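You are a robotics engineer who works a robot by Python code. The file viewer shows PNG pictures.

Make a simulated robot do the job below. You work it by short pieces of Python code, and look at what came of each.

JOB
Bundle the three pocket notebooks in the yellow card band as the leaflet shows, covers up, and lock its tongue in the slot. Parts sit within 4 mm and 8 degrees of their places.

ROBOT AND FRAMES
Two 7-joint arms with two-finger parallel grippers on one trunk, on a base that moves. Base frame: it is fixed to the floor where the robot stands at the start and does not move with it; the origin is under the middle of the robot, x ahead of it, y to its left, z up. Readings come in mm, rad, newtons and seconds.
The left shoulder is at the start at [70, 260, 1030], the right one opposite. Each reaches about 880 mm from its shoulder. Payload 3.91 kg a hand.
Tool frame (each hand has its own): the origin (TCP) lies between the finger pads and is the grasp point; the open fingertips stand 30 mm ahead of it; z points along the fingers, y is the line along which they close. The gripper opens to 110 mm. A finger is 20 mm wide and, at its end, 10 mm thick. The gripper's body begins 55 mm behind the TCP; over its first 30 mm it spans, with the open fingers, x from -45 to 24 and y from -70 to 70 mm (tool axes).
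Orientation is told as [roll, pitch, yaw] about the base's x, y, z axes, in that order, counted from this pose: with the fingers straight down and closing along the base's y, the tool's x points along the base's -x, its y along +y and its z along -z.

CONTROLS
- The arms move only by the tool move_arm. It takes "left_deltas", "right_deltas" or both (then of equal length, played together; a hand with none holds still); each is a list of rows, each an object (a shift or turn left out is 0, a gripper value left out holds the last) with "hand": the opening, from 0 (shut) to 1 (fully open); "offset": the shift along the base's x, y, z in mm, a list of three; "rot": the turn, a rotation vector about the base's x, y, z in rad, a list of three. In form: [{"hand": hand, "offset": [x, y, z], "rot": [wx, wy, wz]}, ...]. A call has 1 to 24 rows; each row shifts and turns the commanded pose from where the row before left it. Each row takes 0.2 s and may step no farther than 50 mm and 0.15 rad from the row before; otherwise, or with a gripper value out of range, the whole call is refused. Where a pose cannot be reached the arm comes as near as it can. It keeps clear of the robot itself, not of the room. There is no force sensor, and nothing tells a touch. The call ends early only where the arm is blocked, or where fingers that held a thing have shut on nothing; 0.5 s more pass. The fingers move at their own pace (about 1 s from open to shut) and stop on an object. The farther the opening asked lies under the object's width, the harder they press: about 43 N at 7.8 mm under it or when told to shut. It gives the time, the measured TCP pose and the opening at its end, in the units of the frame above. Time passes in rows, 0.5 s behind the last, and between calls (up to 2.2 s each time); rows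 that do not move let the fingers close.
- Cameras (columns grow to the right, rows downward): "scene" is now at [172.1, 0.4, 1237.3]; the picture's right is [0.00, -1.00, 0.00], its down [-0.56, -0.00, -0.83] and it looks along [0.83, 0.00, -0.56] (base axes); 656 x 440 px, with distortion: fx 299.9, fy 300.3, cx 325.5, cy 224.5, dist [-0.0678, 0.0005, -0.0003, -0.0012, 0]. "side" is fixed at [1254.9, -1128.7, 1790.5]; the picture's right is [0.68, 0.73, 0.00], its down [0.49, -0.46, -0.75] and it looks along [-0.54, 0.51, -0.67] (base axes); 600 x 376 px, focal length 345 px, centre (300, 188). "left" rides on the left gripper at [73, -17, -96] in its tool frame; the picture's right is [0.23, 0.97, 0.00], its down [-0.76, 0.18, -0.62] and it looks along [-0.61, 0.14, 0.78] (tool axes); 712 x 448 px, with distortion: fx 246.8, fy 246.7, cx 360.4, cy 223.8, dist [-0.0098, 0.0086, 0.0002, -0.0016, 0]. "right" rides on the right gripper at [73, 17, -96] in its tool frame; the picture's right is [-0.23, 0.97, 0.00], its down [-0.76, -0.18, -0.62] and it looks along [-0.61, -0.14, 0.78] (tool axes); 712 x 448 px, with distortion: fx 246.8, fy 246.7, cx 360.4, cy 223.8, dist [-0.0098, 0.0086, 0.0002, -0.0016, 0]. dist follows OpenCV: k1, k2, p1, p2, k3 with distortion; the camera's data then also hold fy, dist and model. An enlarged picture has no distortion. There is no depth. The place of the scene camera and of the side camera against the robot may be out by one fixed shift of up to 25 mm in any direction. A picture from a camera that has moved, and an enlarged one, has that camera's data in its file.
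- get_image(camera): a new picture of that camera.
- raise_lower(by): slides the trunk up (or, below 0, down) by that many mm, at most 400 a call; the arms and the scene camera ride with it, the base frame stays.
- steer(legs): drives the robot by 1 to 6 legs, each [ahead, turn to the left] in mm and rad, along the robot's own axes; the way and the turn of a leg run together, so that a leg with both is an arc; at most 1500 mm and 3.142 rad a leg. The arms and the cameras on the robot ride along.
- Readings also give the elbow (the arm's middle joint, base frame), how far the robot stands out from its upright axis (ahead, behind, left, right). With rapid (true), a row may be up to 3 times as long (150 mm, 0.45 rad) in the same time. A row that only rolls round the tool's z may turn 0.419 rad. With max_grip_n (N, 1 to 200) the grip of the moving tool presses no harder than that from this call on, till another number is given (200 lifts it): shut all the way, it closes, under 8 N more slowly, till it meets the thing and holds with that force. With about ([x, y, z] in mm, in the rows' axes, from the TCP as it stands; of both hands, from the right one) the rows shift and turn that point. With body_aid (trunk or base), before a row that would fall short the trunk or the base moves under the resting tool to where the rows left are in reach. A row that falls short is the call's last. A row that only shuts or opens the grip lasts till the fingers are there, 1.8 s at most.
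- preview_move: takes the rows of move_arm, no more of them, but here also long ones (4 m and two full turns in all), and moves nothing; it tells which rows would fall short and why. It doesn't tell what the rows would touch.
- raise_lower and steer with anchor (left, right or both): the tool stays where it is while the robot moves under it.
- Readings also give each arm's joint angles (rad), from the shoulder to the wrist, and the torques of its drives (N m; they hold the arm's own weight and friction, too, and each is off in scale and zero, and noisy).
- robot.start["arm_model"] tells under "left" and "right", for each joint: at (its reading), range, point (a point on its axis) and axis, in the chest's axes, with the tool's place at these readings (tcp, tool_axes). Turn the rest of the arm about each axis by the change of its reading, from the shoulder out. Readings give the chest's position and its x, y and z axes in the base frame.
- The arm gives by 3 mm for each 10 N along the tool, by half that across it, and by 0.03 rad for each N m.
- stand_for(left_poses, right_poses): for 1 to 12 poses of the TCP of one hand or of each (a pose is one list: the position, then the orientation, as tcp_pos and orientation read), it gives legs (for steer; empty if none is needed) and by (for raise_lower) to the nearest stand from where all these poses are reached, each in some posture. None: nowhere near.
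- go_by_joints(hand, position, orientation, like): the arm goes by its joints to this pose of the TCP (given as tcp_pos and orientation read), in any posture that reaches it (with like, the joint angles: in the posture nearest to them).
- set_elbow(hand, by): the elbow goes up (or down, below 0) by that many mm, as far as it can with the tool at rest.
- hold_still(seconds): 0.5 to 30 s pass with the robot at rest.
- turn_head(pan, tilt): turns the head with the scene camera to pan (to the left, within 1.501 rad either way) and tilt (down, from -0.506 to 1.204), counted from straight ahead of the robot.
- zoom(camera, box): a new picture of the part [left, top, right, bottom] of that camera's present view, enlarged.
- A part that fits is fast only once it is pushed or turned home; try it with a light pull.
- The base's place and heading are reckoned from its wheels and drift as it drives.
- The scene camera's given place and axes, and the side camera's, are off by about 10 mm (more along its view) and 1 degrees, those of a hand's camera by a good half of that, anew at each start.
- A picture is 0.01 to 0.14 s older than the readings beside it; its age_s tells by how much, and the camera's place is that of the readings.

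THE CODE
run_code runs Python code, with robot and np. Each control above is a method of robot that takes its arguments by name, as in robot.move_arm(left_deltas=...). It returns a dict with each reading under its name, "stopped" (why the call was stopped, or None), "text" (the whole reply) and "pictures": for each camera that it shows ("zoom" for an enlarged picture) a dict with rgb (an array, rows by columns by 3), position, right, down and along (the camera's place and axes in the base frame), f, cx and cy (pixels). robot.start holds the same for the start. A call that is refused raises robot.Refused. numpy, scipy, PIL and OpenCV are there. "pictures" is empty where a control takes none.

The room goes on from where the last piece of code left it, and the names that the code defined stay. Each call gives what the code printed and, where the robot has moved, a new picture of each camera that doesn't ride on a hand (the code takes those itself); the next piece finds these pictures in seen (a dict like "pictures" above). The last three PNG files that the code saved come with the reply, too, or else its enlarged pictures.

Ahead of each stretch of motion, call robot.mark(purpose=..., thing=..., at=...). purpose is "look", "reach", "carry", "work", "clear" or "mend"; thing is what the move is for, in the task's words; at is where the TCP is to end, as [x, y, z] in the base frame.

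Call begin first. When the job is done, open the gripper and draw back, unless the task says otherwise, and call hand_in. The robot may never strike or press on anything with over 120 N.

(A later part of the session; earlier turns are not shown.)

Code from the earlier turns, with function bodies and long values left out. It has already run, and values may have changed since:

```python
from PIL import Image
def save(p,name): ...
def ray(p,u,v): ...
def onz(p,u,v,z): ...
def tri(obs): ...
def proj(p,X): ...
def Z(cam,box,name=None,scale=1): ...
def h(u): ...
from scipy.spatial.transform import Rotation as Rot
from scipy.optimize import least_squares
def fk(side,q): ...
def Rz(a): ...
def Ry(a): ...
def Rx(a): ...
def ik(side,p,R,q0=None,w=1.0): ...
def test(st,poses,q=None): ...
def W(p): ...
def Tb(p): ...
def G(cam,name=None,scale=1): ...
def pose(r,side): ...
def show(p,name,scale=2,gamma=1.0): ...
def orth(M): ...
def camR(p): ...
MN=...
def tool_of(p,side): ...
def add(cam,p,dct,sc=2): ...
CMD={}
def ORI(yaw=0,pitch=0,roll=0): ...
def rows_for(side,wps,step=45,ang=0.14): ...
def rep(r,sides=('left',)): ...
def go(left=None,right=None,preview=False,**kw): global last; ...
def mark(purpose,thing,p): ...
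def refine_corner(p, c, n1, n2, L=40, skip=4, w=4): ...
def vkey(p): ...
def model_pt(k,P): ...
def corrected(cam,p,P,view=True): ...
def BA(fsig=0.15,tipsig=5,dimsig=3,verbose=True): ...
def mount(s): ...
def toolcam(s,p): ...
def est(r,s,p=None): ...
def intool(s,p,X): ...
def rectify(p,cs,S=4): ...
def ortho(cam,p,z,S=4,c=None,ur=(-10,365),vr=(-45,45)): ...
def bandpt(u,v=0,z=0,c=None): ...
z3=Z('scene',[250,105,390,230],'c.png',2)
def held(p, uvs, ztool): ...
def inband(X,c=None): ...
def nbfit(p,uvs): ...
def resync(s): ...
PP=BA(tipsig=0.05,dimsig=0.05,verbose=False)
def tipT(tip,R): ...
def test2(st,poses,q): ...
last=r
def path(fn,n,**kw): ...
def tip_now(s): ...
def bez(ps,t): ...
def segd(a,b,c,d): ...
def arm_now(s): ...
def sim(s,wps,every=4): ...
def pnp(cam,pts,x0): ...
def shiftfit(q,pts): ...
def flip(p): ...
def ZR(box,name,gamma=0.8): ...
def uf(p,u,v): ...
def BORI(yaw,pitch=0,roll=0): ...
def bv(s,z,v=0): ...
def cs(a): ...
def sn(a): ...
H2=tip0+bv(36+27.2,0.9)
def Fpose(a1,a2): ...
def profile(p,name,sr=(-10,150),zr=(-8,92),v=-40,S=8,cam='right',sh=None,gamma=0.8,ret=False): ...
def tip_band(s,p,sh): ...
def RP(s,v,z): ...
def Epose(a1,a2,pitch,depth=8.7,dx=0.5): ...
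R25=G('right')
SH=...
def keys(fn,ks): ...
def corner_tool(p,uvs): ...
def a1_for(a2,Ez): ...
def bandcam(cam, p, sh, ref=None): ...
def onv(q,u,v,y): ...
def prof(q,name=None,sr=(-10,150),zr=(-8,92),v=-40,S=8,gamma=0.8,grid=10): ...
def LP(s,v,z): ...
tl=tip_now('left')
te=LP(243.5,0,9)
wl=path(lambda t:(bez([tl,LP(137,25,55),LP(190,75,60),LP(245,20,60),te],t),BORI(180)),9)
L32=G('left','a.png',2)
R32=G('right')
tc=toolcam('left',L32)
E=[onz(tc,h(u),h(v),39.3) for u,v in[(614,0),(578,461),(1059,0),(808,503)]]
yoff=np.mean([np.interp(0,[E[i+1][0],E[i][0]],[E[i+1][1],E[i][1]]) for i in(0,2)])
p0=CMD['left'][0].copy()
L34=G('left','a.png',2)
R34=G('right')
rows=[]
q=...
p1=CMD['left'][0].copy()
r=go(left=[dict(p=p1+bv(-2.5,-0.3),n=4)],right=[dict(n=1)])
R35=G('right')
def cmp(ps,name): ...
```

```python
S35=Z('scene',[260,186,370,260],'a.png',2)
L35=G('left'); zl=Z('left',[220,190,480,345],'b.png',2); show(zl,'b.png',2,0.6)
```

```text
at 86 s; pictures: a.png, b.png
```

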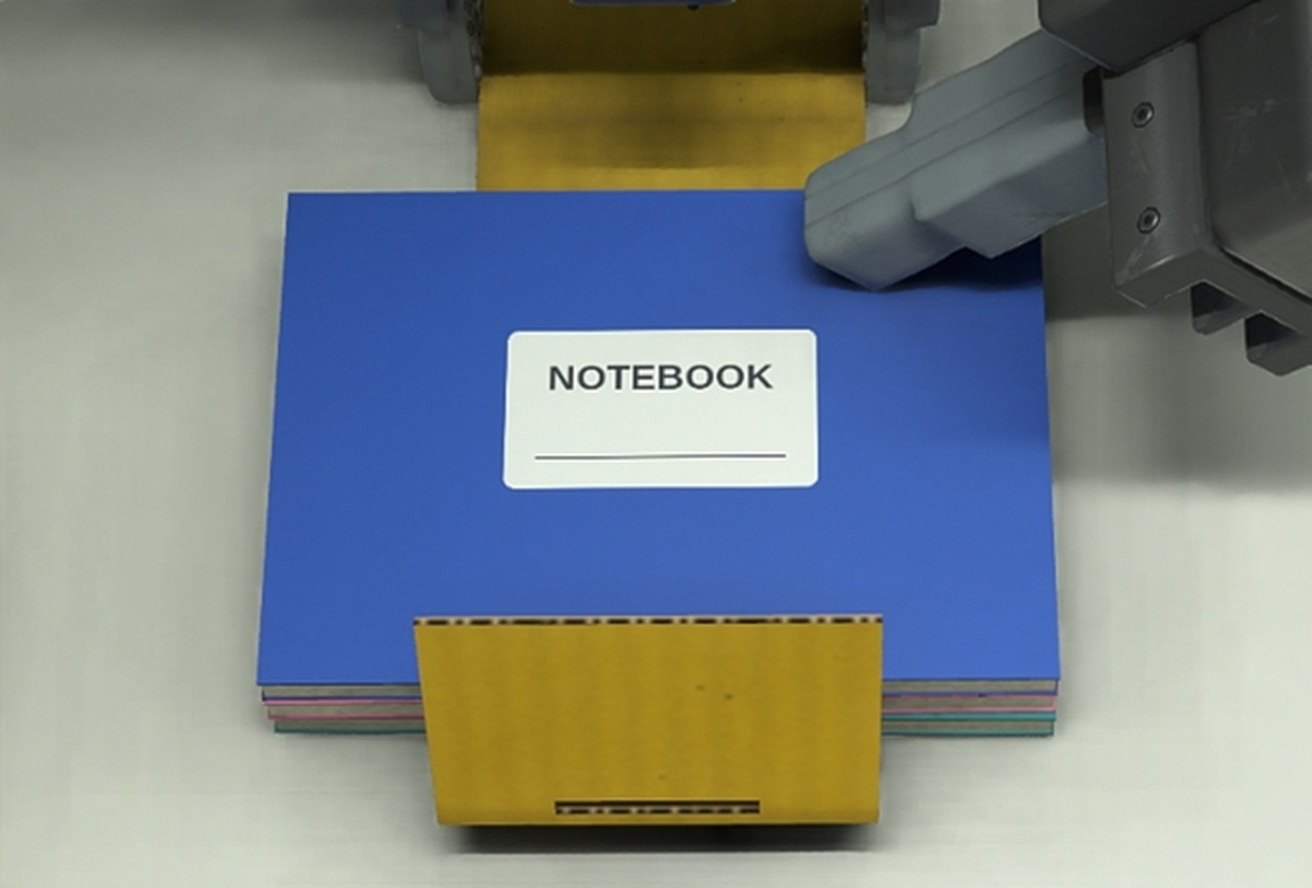

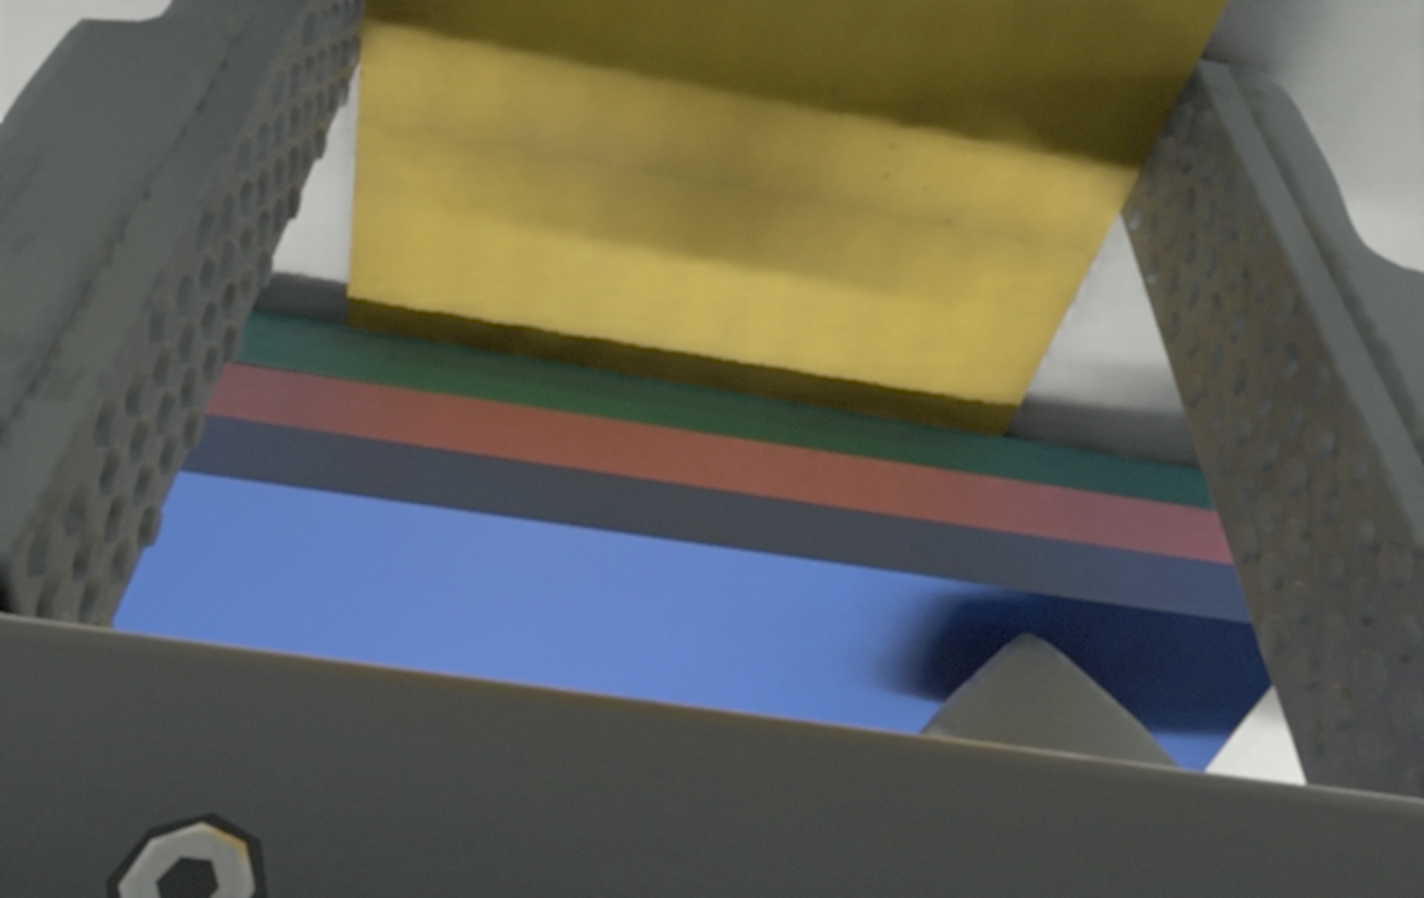

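```python
def gaps(p,h4,edges,zT=28.3,lift=0.6):
    tc=toolcam('left',p); A=[onz(tc,h(u),h(v),zT) for u,v in h4]; print('h4',np.round(A,1))
    a=np.polyfit([A[0][1],A[1][1]],[A[0][0],A[1][0]],1)
    for k,(z,uv) in edges.items():
        B=[onz(tc,h(u),h(v),zT+lift-z) for u,v in uv]; b=np.polyfit([B[0][1],B[1][1]],[B[0][0],B[1][0]],1)
        print(k,'gap to h3 (left, mid, right)',(np.polyval(a-b,[-40,0,40])-29.4+z*0.01).round(1),np.round([B[0][1],B[1][1]],1))
gaps(zl,[(357,124),(1103,252)],{'teal':(0,[(346,325),(1005,435)]),'pink':(8,[(228,362),(1213,511)]),'blue':(16,[(205,414),(1231,564)]),'bluetop':(24,[(180,470),(1253,624)])},lift=0.2)
```

```text
h4 [[-16.1 -39.7  28.3]
 [-14.6  40.   28.3]]
teal gap to h3 (left, mid, right) [-0.6  0.2  1.1] [-39.7  39.6]
pink gap to h3 (left, mid, right) [-0.2 -0.   0.2] [-50.3  64.3]
blue gap to h3 (left, mid, right) [-0.6 -0.4 -0.1] [-50.2  64.1]
bluetop gap to h3 (left, mid, right) [-1.1 -0.7 -0.2] [-50.   64.4]
at 86 s; pictures: none, as the robot has not moved
```

```python
BY=-0.2
p1=CMD['left'][0]+bv(2.3,0.5,0.4)
mark('work','top panel of the yellow card band',p1+bv(-40,20))
tip0=p1+30*BORI(180)[:,2]; H3=tip0+bv(-15.3-29.4,0.9)
def LP(s,v,z): return H3+bv(s-196.7,z+0.9,v)
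tr=tip_now('right'); R0tip=tr+[0,0,1.6]
def RP(s,v,z): return R0tip+bv(s-181.2,z-31.2,v+35.5)
def Tpose(a3,a4):
    a=a3+a4; R=BORI(180,-a)
    return H3+bv(29.4*cs(a3)+15.3*cs(a),29.4*sn(a3)+15.3*sn(a))+0.9*R[:,2],R
RR=BORI(90,0,45)
wl=[dict(p=p1,R=BORI(180),n=2),dict(n=3)]+path(lambda t:Tpose(38*t,14*t),10)
wr=[dict(n=2),dict(p=tipT(RP(181,-38,38),RR),n=1)]+path(lambda t:(bez([RP(181,-38,38),RP(181,-110,70),RP(240,-110,80),RP(271,-70,80)],t),RR),12)
for w in wr[5:]: w['g']=50
go(left=wl,right=wr,preview=True); sim('left',wl[2:],5); sim('right',wr[2:],6)
r=go(left=wl,right=wr)
if r['stopped']: resync('left'); resync('right')
arm_now('left');arm_now('right')
L36=G('left','a.png',2); est(r,'left',L36)
R36=G('right'); show(flip(R36),'b.png',2,0.8)
```

```text
15 rows: every row is in reach
4 err 0.0 [ 1.43 -0.02 -2.15  1.56 -0.99 -0.58  0.01] elb [ 888. -173. 1182.] w5 [ 900. -366. 1051.] w6 [ 890. -366.  974.] leaf 272 220 213
9 err 0.0 [ 1.3  -0.14 -2.24  1.63 -1.37 -1.17  0.51] elb [ 867. -217. 1131.] w5 [ 819. -400.  994.] w6 [ 804. -366.  926.] leaf 227 141 141
5 err 0.0 [ 1.22  0.58 -1.72  1.58 -0.6   0.17  0.93] elb [ 822. -840. 1130.] w5 [ 951. -664. 1047.] w6 [ 962. -616.  987.] leaf 153 196 278
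11 err 0.0 [ 1.27  0.43 -1.72  1.33 -0.63  0.3   0.91] elb [ 849. -791. 1139.] w5 [1001. -632. 1058.] w6 [1019. -590.  996.] leaf 164 212 327
left cmd [ 953.9 -366.1  809.1] read [ 955.  -366.4  810.4] roterr [-0.006  0.004 -0.007] w 79.0 q [1.283, -0.113, -2.199, 1.637, -1.37, -1.194, 0.468] tq [16.63, -2.71, 5.52, 1.54, -0.6, -0.87, 0.03] elb [ 868. -206. 1124.]
right cmd [1019.3 -455.7  861.5] read [1019.8 -456.4  861.1] roterr [ 0.002 -0.001 -0.002] w 49.8 q [1.267, 0.433, -1.716, 1.33, -0.632, 0.304, 0.911] tq [16.28, 0.52, 5.87, 1.05, 1.04, 0.26, -0.17] elb [ 848. -792. 1137.]
stopped: None chest [ 443.5 -395.4 1248.4] t 89.6
left leaflet dist upper 229 fore 143 wrist 143 [ 867. -206. 1125.] [ 821. -396.  995.] [ 804. -363.  927.]
right leaflet dist upper 163 fore 211 wrist 327 [ 849. -790. 1138.] [1001. -631. 1057.] [1019. -589.  995.]
 fk [ 953.3 -365.   809.1] [-0.006  0.004 -0.003]
 cam [ 954.8 -366.4  811. ] [-0.006  0.006 -0.004]
at 90 s; pictures: scene, side, a.png, b.png
```

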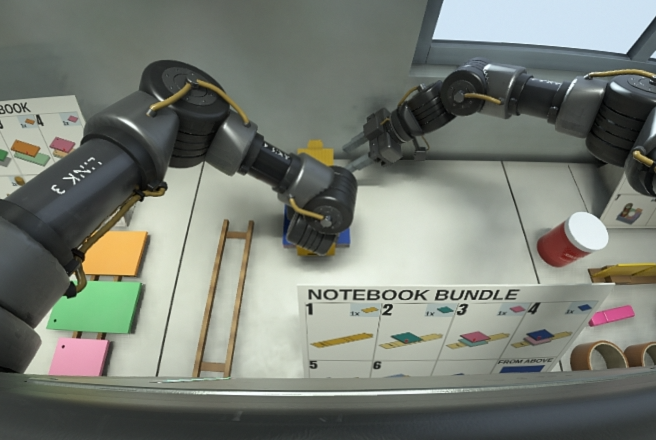

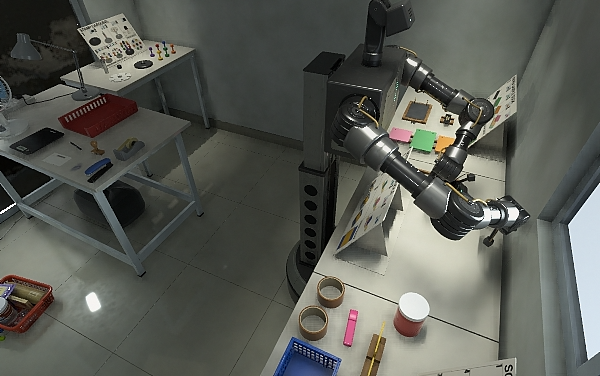

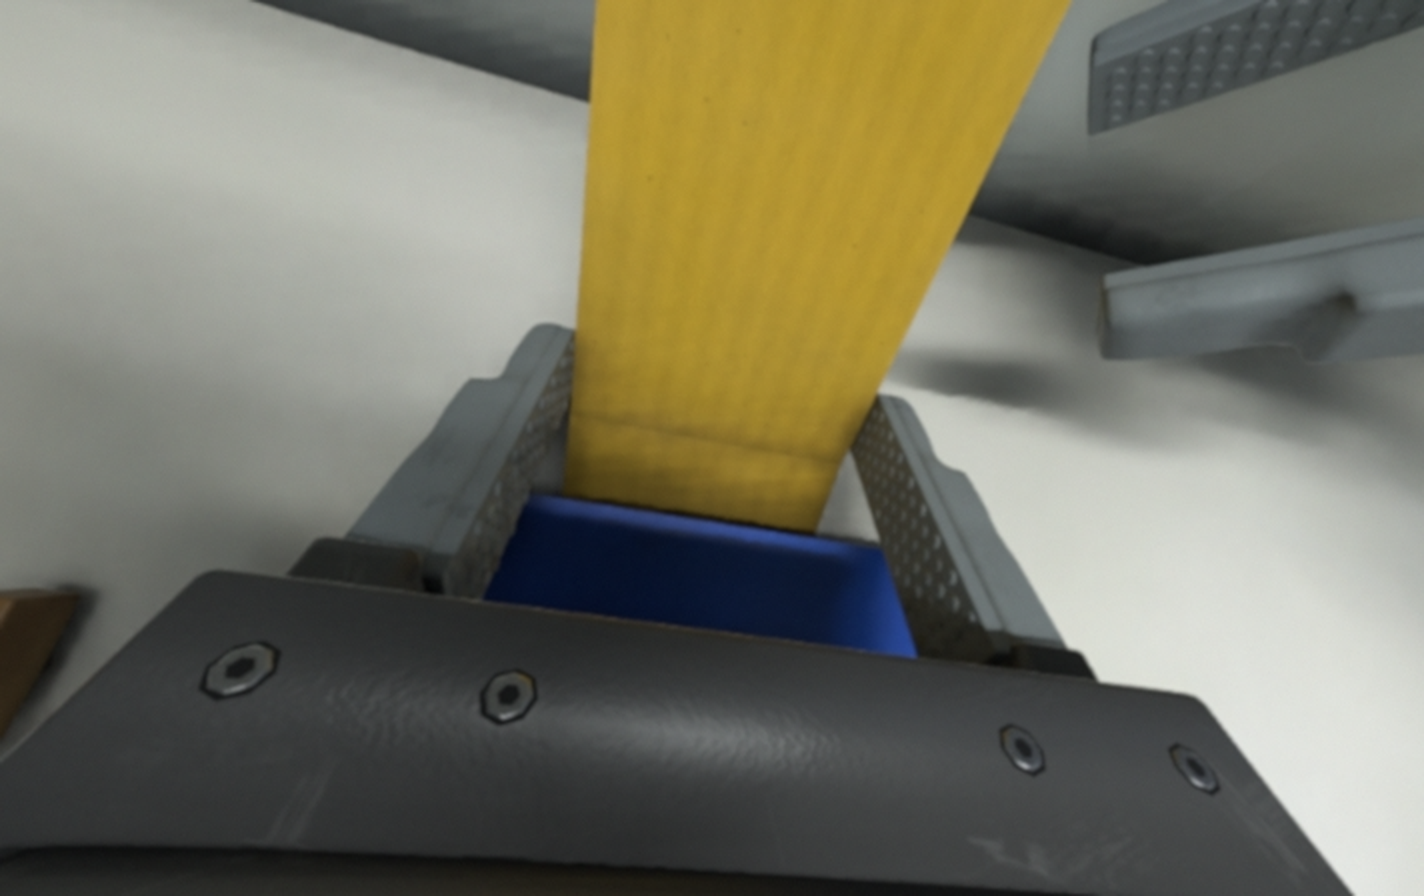

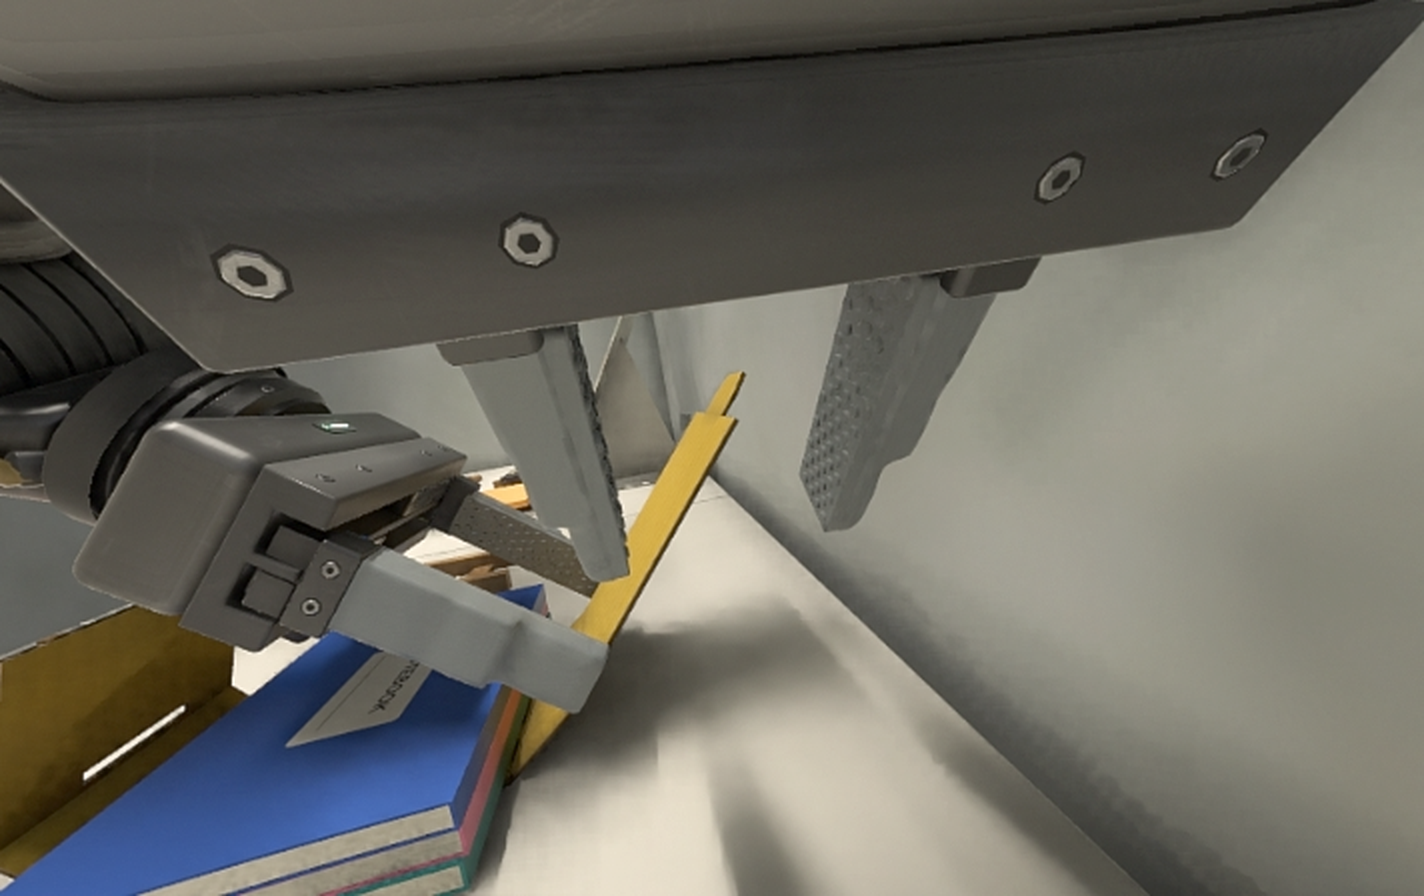

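```python
def camfit(cam,p,pts,flipped=False,rotsig=6):
    # camera pose in the band's present axes, from known points (2x picture coordinates)
    q0=corrected(cam,p,PP,view=False); Rr=Rz(BY)
    t0=Rr.T@(q0['position']-H3)+[196.7,0,-0.9]; M0=Rr.T@np.stack([q0['right'],q0['down'],q0['along']],1)
    uv=np.array([[h(a) for a in (uf(p,*x) if flipped else x)] for _,x in pts]); X=np.array([x for x,_ in pts],float); c=X.mean(0)
    def mk(x):
        q=dict(q0); Rq=Rot.from_rotvec(x[3:]/1000).as_matrix(); M=Rq@M0
        q['position']=c+Rq@(t0-c)+x[:3]; q['right'],q['down'],q['along']=M.T; return q
    s=least_squares(lambda x:np.r_[(proj(mk(x),X)-uv).ravel()/0.6,x/[4,4,3,rotsig,rotsig,2*rotsig]],np.zeros(6))
    print('camfit',s.x.round(1),'res',(s.fun[:-6]*.6).round(1)); q=mk(s.x)
    if cam in MN:
        t,R=mount(cam); Rt=np.stack([q['right'],q['down'],q['along']],1)@R.T; q['tip']=q['position']+Rt@(np.array([0,0,30])-t); q['Rt']=Rt; print(' tip',q['tip'].round(1),'cam',q['position'].round(1))
    return q
def like(q,p):
    o=dict(p)
    for k in('position','right','down','along'): o[k]=q[k]
    return o
BFR,BFL,BNR,BNL=(196,-74,24),(196,74,24),(91,-74,24),(91,74,24)
q=camfit('right',R36,[(BFR,(451,803)),(BFL,(543,585)),((195,-75,0),(467,893)),((196.7,-40,0),(506,781))],True)
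prof(q,'a.png',sr=(160,330),zr=(-10,130),S=6);
```

```text
camfit [1.3 0.6 1.9 0.8 0.8 2.2] res [-0.   0.3  0.1  0.6 -0.   0.3 -0.  -1.1]
 tip [275.1 -69.2  79. ] cam [ 255.3 -195.6  114.9]
at 90 s; pictures: a.png
```

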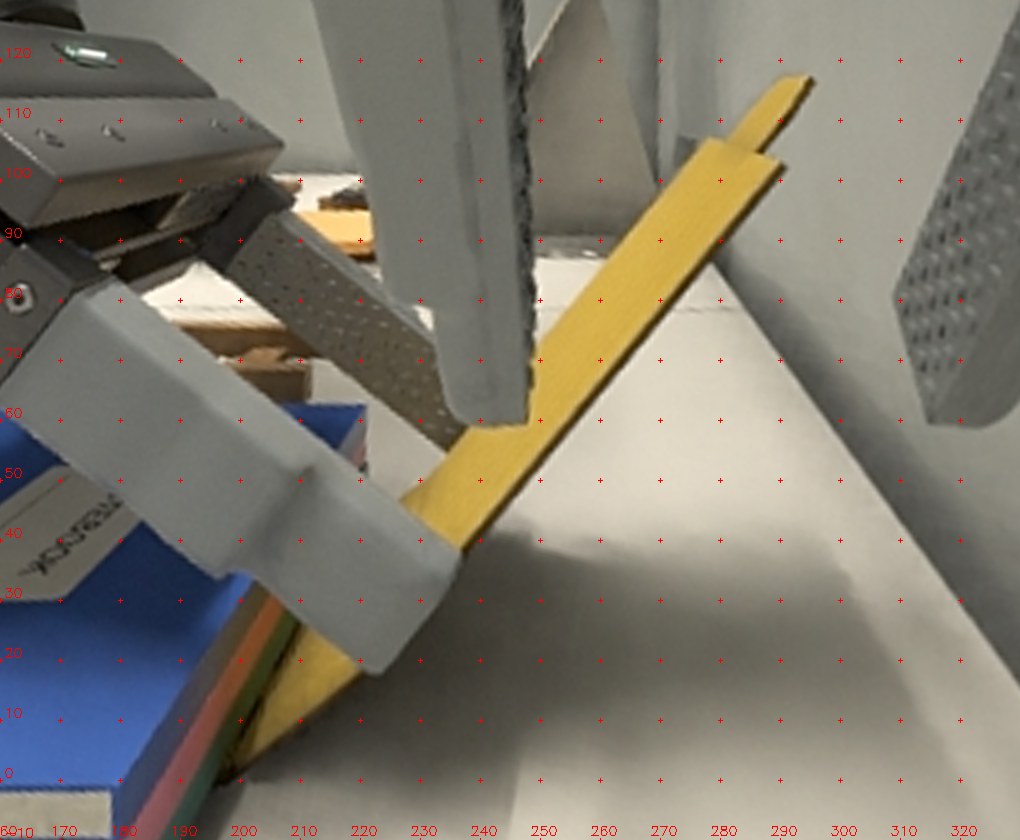

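```python
def setRP(q):
    global RP0
    RP0=tip_now('right')-bv(q['tip'][0],q['tip'][2],q['tip'][1])
def RP(s,v,z): return RP0+bv(s,z,v)
setRP(q)
tr=tip_now('right')
wr=path(lambda t:(bez([tr,RP(263,-62,61),RP(263,-50,60),RP(263,-24,60)],t),RR),5,g=40)
go(right=wr,preview=True)
mark('reach','top panel of the yellow card band',wr[-1]['p'])
r=go(right=wr)
assert not r['stopped']
mark('clear','top panel of the yellow card band',CMD['left'][0])
r=go(left=[dict(g=94,n=1)])
L37=G('left','a.png',2)
R37=G('right'); show(flip(R37),'b.png',2,0.8)
```

```text
5 rows: every row is in reach
right cmd [1007.4 -410.4  842.5] read [1009.2 -411.   841.9] roterr [ 0.002 -0.001 -0.002] w 39.9 q [1.22, 0.346, -1.703, 1.304, -0.614, 0.234, 0.929] tq [16.48, 0.18, 5.72, 0.95, 1.1, 0.27, -0.14] elb [ 851. -761. 1120.]
stopped: None chest [ 443.5 -395.3 1248.4] t 91.0
left cmd [ 953.9 -366.1  809.1] read [ 954.8 -366.5  810. ] roterr [-0.007  0.001 -0.005] w 93.7 q [1.278, -0.115, -2.197, 1.634, -1.382, -1.203, 0.48] tq [16.34, -2.72, 4.49, 1.47, -0.59, -0.94, 0.11] elb [ 863. -208. 1122.]
stopped: None chest [ 443.5 -395.8 1248.3] t 91.6
at 92 s; pictures: scene, side, a.png, b.png
```

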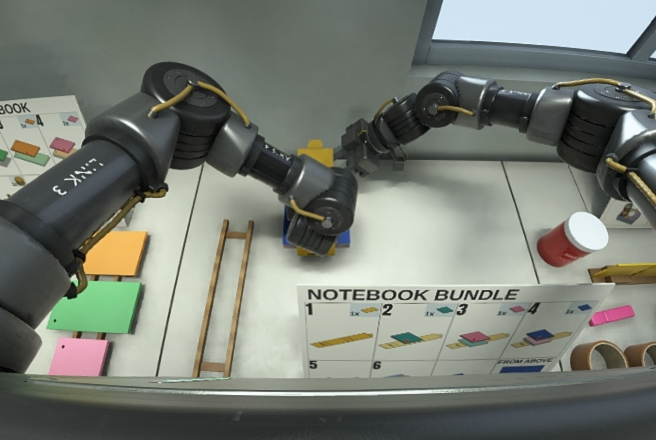

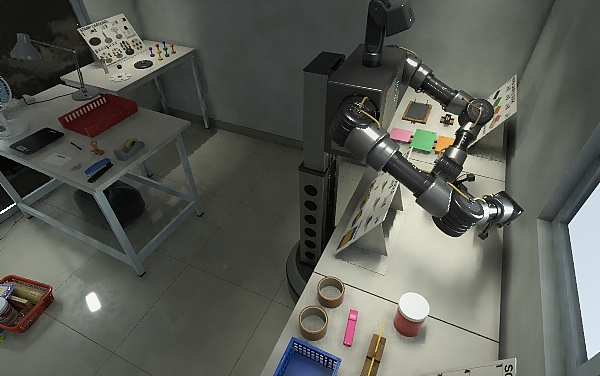

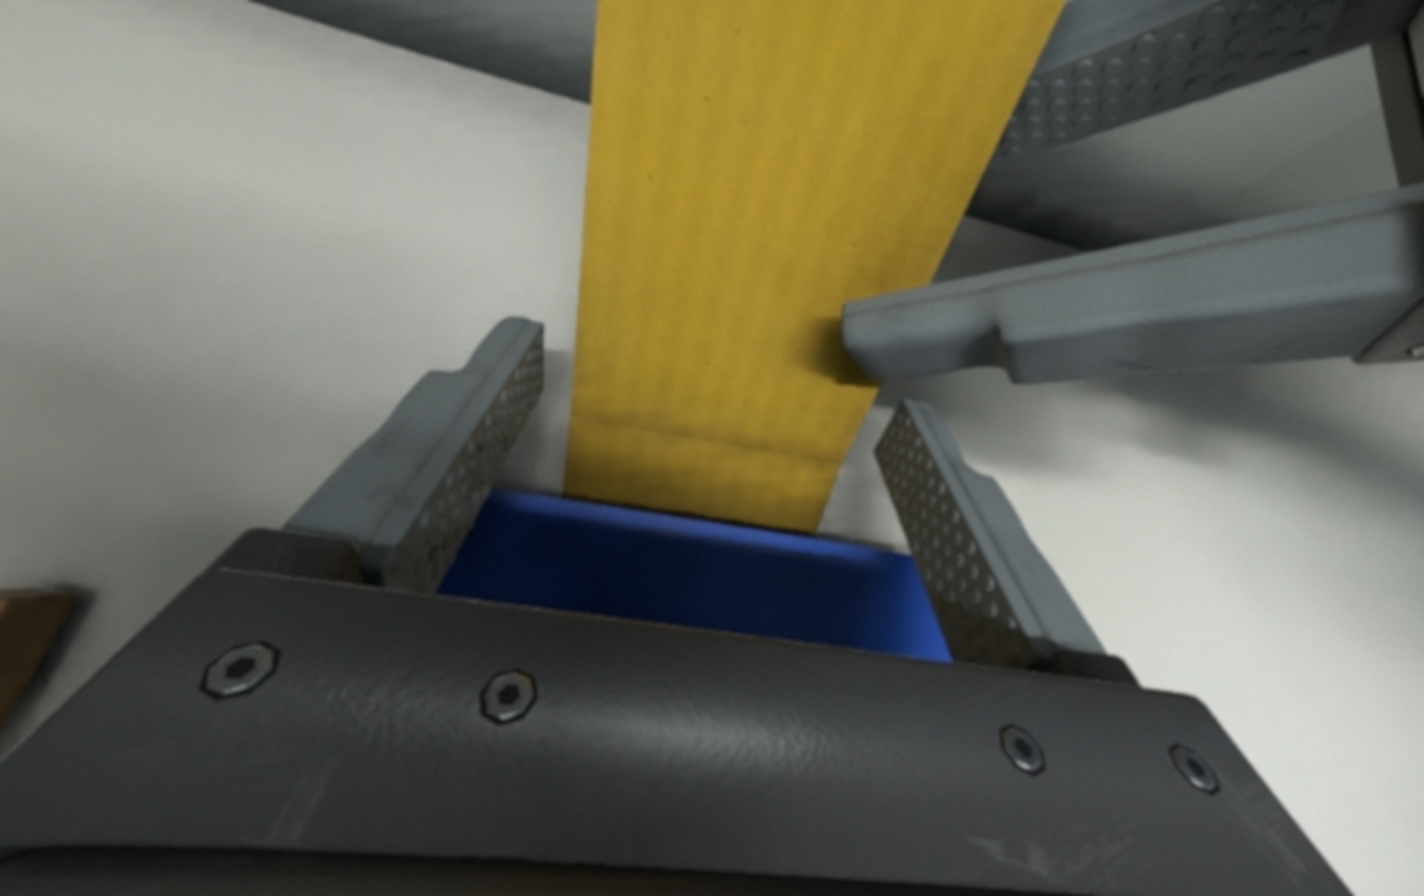

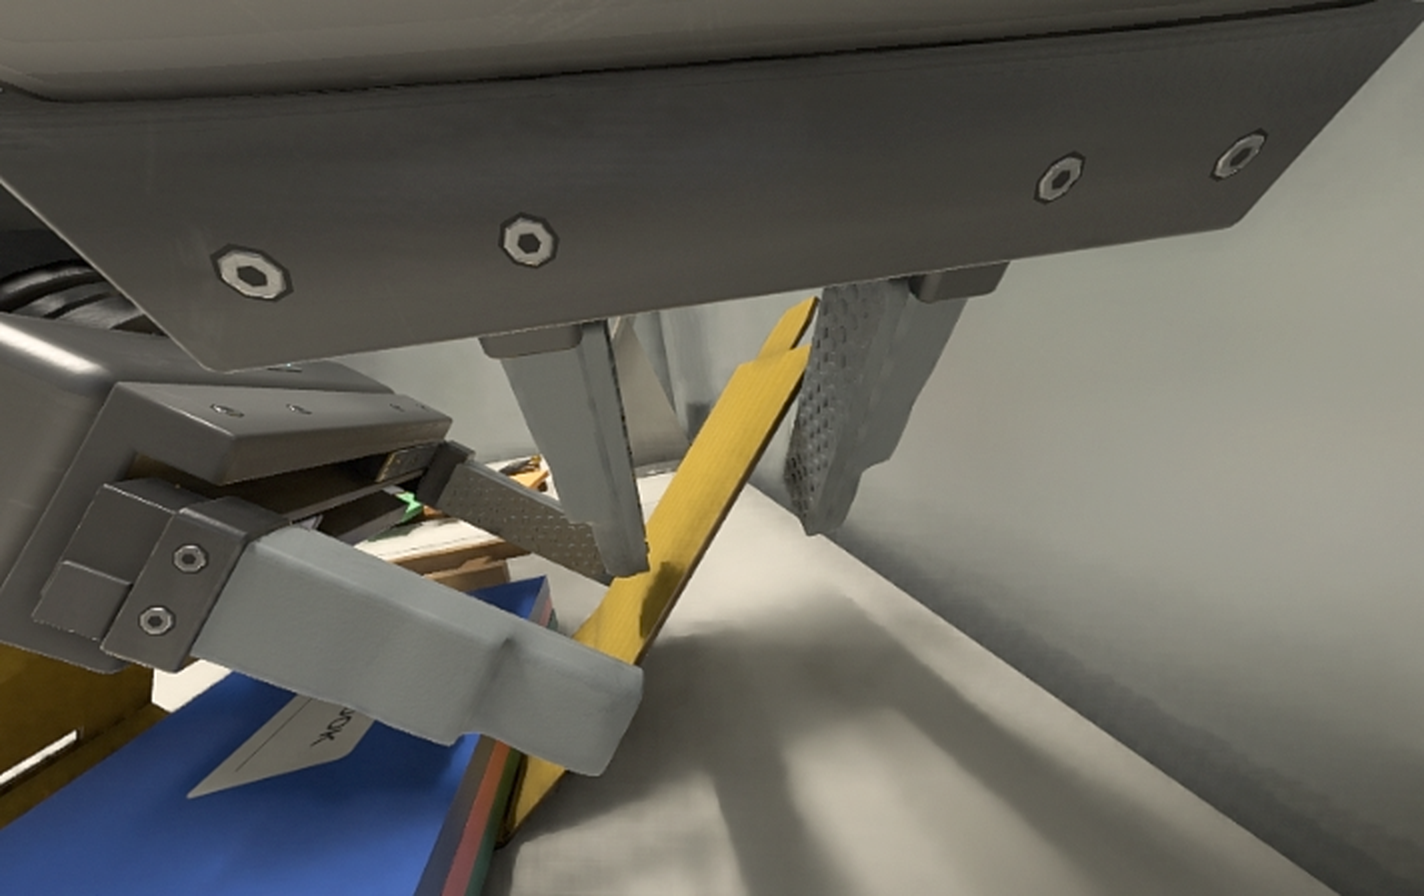

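```python
from scipy.spatial.transform import Slerp
def slerp(Ra,Rb,t): return Rot.from_rotvec(Rot.from_matrix(Rb@Ra.T).as_rotvec()*t).as_matrix()@Ra
RL=BORI(270,0,-20); Ra=CMD['left'][1]; tl=tip_now('left')
wl=path(lambda t:(bez([tl,LP(208,0,47),LP(188,2,70)],t),Ra),3)
wl+=path(lambda t:(bez([LP(188,2,70),LP(145,25,130),LP(150,110,190),LP(215,40,185)],t),slerp(Ra,RL,t)),15,g=21)
tr=tip_now('right')
wr=[dict(n=10)]+path(lambda t:(bez([tr,RP(243,-24,76),RP(213,-24,78)],t),RR),8)
for w in wr[-3:]: w['g']=28
go(left=wl,right=wr,preview=True); sim('left',wl,3)
mark('work','top panel of the yellow card band',wr[-1]['p'])
r=go(left=wl,right=wr)
if r['stopped']: resync('left'); resync('right')
else: r=go(right=[dict(g=0,n=1)],max_grip_n=25)
L38=G('left'); show(flip(L38),'a.png',2,0.8); est(r,'left',L38)
R38=G('right'); show(flip(R38),'b.png',2,0.8)
S38=Z('scene',[235,150,405,265],'c.png',2)
```

```text
18 rows: left hand would fall short: row 9, 10, 11, 12, 13, 14, 15, 16, 17, 18 (row 9: joint 6 at its end (1 is at the shoulder); short by 7.0 mm and 0.052 rad; another posture of the arm reaches the last pose; with body_aid the robot looks for a place from which the rows are in reach)
2 err 18.9 [ 1.51 -0.35 -2.48  1.86 -1.42 -0.95  0.97] elb [ 861. -287. 1204.] w5 [ 767. -408. 1027.] w6 [ 779. -357.  970.] leaf 234 86 86
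5 err 0.0 [ 1.67 -0.31 -2.34  2.05 -1.41 -0.7   1.3 ] elb [ 868. -277. 1262.] w5 [ 759. -402. 1097.] w6 [ 774. -357. 1035.] leaf 270 107 92
8 err 0.0 [ 1.77 -0.07 -2.17  2.14 -1.27 -0.52  1.31] elb [ 887. -190. 1306.] w5 [ 801. -357. 1167.] w6 [ 805. -331. 1094.] leaf 314 186 143
11 err 0.0 [ 1.81  0.19 -2.06  2.12 -1.13 -0.3   1.29] elb [ 885.  -97. 1325.] w5 [ 850. -300. 1214.] w6 [ 850. -295. 1137.] leaf 339 259 210
14 err 0.0 [ 1.8   0.36 -1.97  2.   -1.03 -0.07  1.32] elb [ 874.  -34. 1318.] w5 [ 901. -251. 1234.] w6 [ 905. -264. 1158.] leaf 347 319 274
17 err 0.0 [ 1.71  0.41 -1.9   1.78 -0.94  0.14  1.4 ] elb [ 873.  -15. 1290.] w5 [ 953. -226. 1226.] w6 [ 963. -251. 1154.] leaf 346 360 325
left cmd [ 962.7 -315.9  975.1] read [ 893.7 -326.6  920.2] roterr [ 0.613 -0.622 -0.846] w 63.8 q [0.433, 0.173, -0.908, 2.162, 0.0, -2.011, -1.614] tq [11.33, -3.05, 2.77, 5.92, 0.3, 0.04, 0.0] elb [692. -99. 917.]
right cmd [ 957.4 -410.3  860.5] read [1008.7 -411.1  841.8] roterr [ 0.002 -0.001 -0.002] w 39.9 q [1.22, 0.347, -1.703, 1.304, -0.613, 0.234, 0.927] tq [16.97, -0.27, 5.85, 1.29, 1.09, 0.36, -0.17] elb [ 853. -762. 1118.]
stopped: None chest [ 443.7 -395.3 1248.6] t 95.5
right cmd [ 957.4 -410.3  860.5] read [1008.2 -411.7  842.6] roterr [ 0.004 -0.001 -0.002] w 0.6 q [1.216, 0.349, -1.702, 1.304, -0.613, 0.239, 0.923] tq [17.37, -0.18, 5.9, 0.1, 1.11, -0.11, -0.22] elb [ 852. -761. 1118.]
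stopped: None chest [ 443.  -395.7 1248.6] t 97.7
 fk [ 892.5 -325.9  919.7] [ 0.613 -0.626 -0.845]
 cam [ 895.  -327.4  918.8] [ 0.612 -0.625 -0.846]
at 98 s; pictures: scene, side, a.png, b.png, c.png
```

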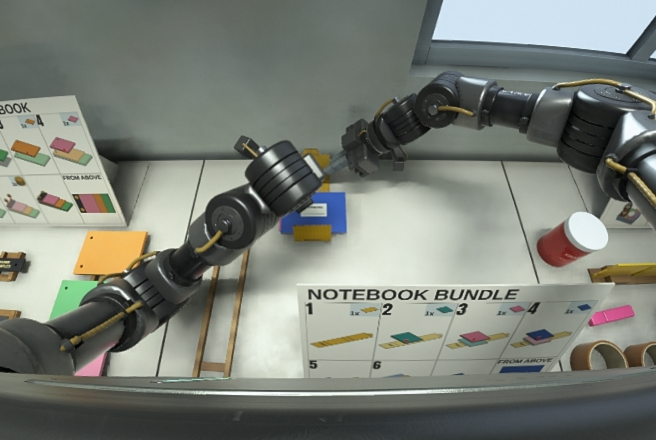

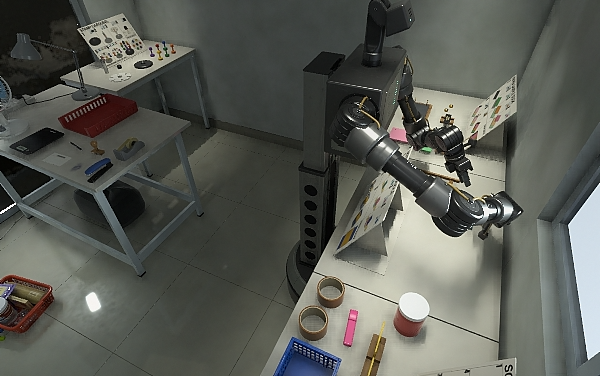

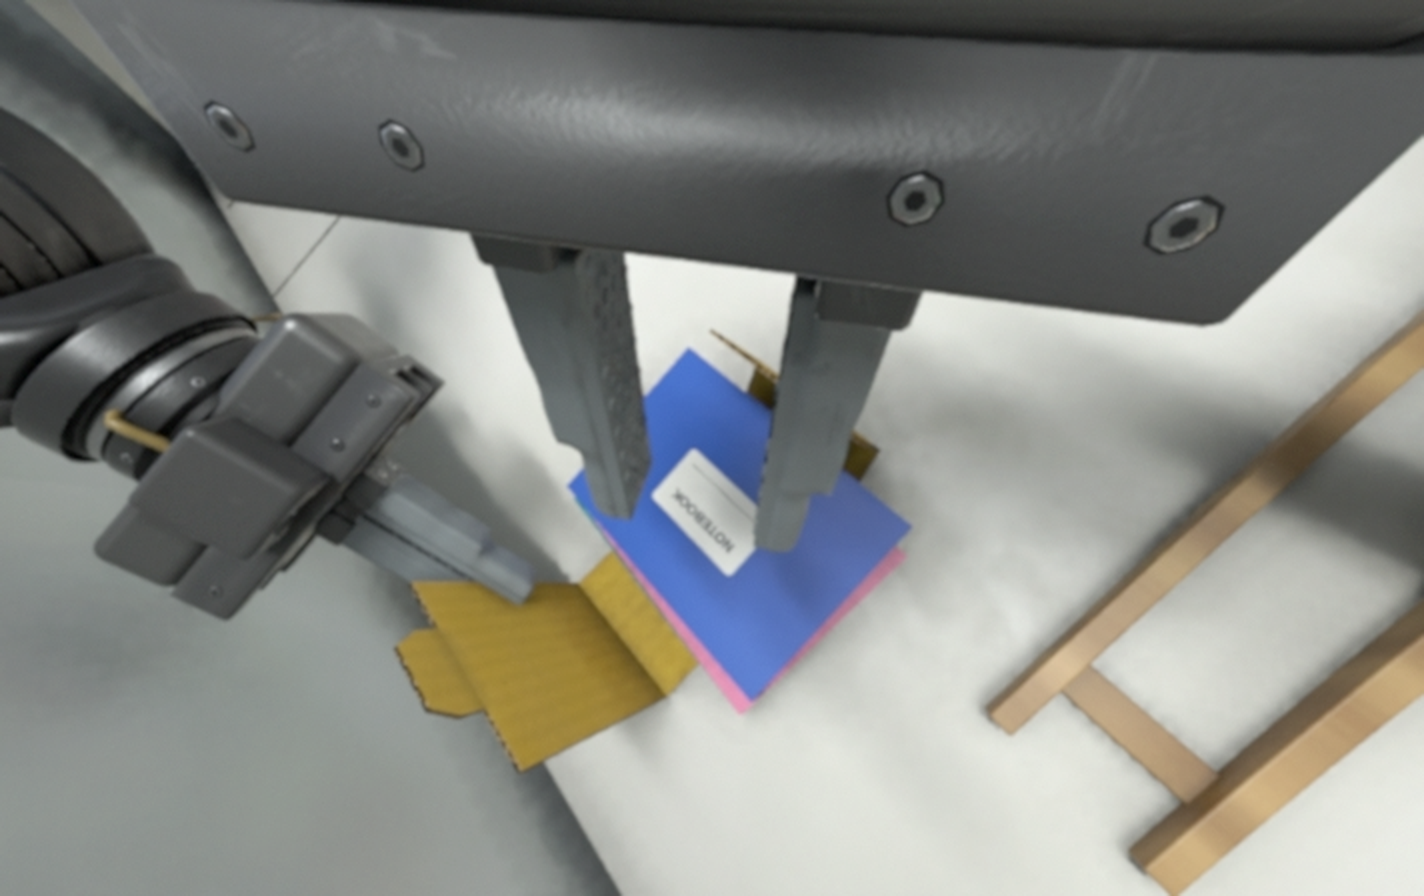

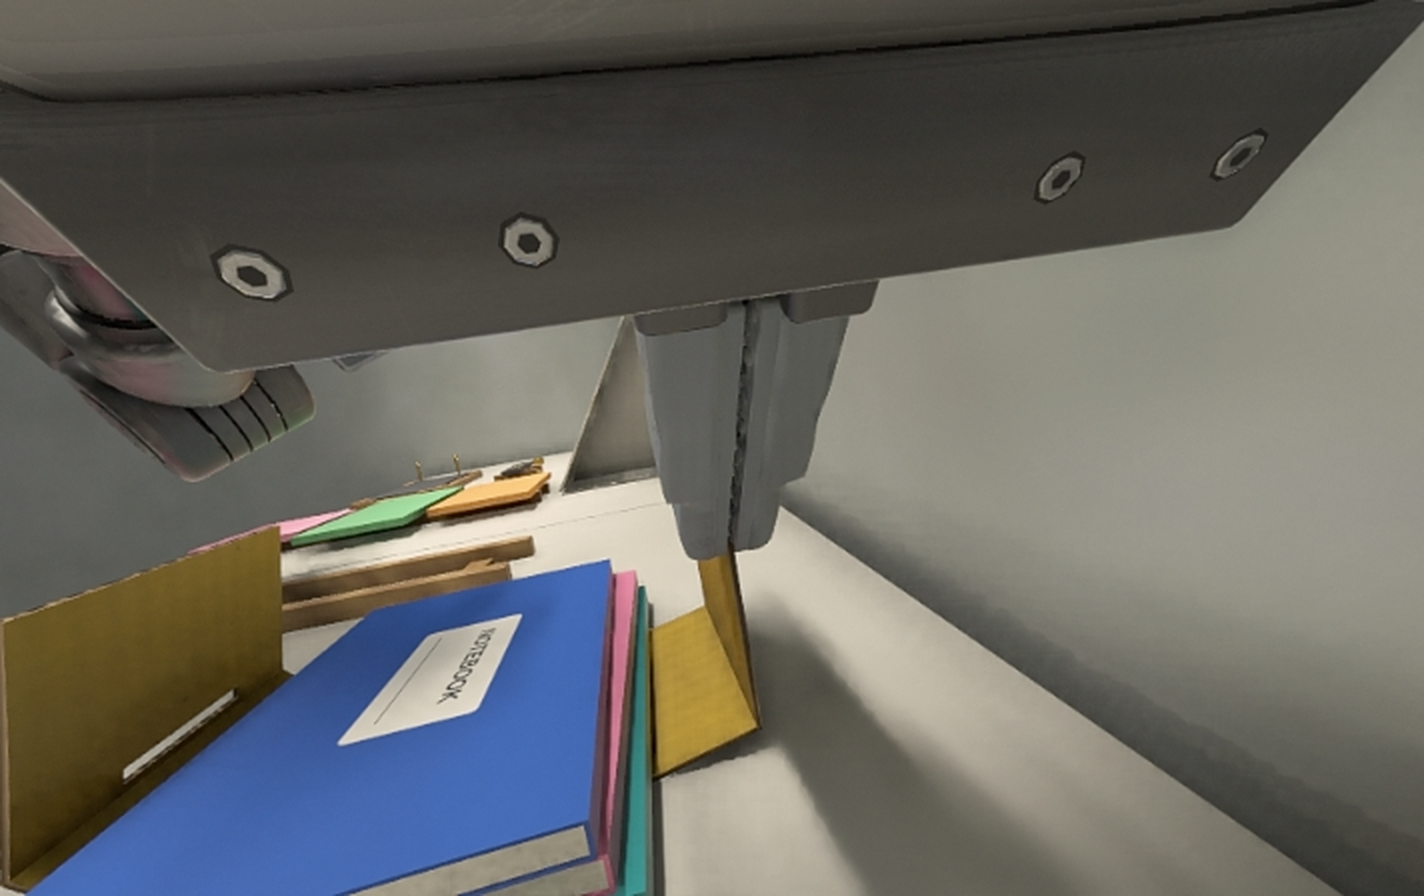

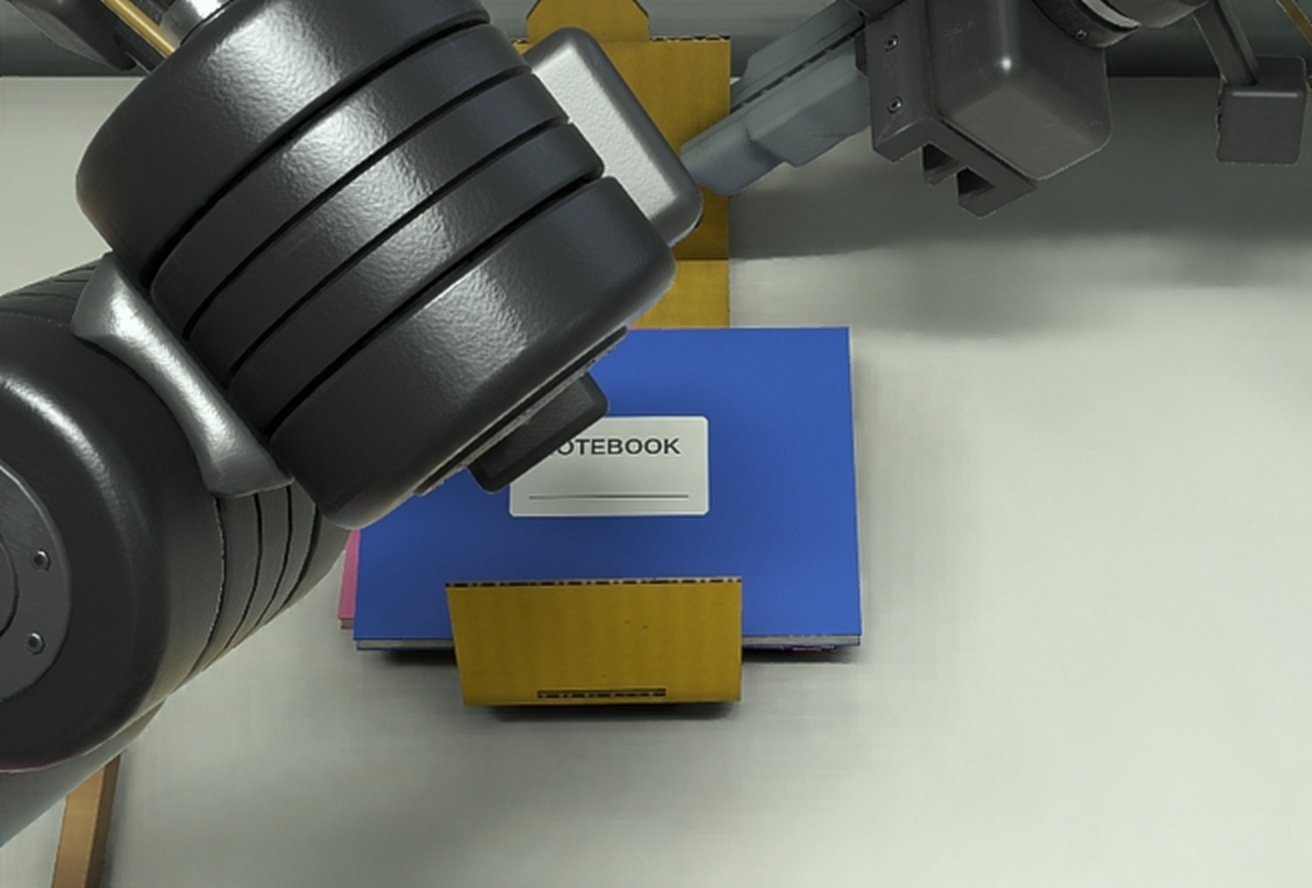

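```python
resync('left'); resync('right')
_go=go
def go(left=None,right=None,preview=False,**kw):
    global last
    a={};new={}
    for s,w in(('left',left),('right',right)):
        if w: a[s+'_deltas'],new[s]=rows_for(s,w)
    n=max(len(v) for v in a.values())
    for v in a.values(): v+= [{'offset':[0,0,0]}]*(n-len(v))
    t=robot.preview_move(**a)['text']
    if preview: print(n,'rows:',t); return t
    if 'every row is in reach' not in t: raise RuntimeError(t)
    r=robot.move_arm(**a,**kw); last=r
    for s in new: CMD[s]=new[s]
    rep(r,tuple(new))
    if r['stopped'] or any(np.linalg.norm(Tb(r[s+'_tcp_pos'])-CMD[s][0])>9 for s in new):
        print(r['text'])
        for s in new: resync(s)
        raise RuntimeError('move ended short')
    return r
print(last['text'][-400:])
za=Z('left',[240,50,530,290]); show(flip(za),'a.png',2,0.8)
zb=ZR([300,0,712,200],'b.png')
zc=Z('side',[390,150,530,250],'c.png',2)
```

```text
resync left [ 892.8 -326.3  919.5]
resync right [1007.4 -411.2  842. ]
1, -0.22]
right_elbow: [1074.9, -386.1, 1118.3]
right joints allow a turn about the tool's z of: [2.618, -4.363]
trunk travel left (down, up): [-759.0, 181.0]
robot x, y, heading: [560.9, -204.8, 0.373]
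stands out: [621.0, 284.0, 380.0, 435.0]
chest position: [559.0, -200.9, 1248.6]
chest axes: [[0.9304, 0.3667, 0.0001], [-0.3667, 0.9304, 0.0], [-0.0001, -0.0001, 1.0]]
head pan, tilt: [0.002, 1.1]
at 98 s; pictures: a.png, b.png, c.png
```

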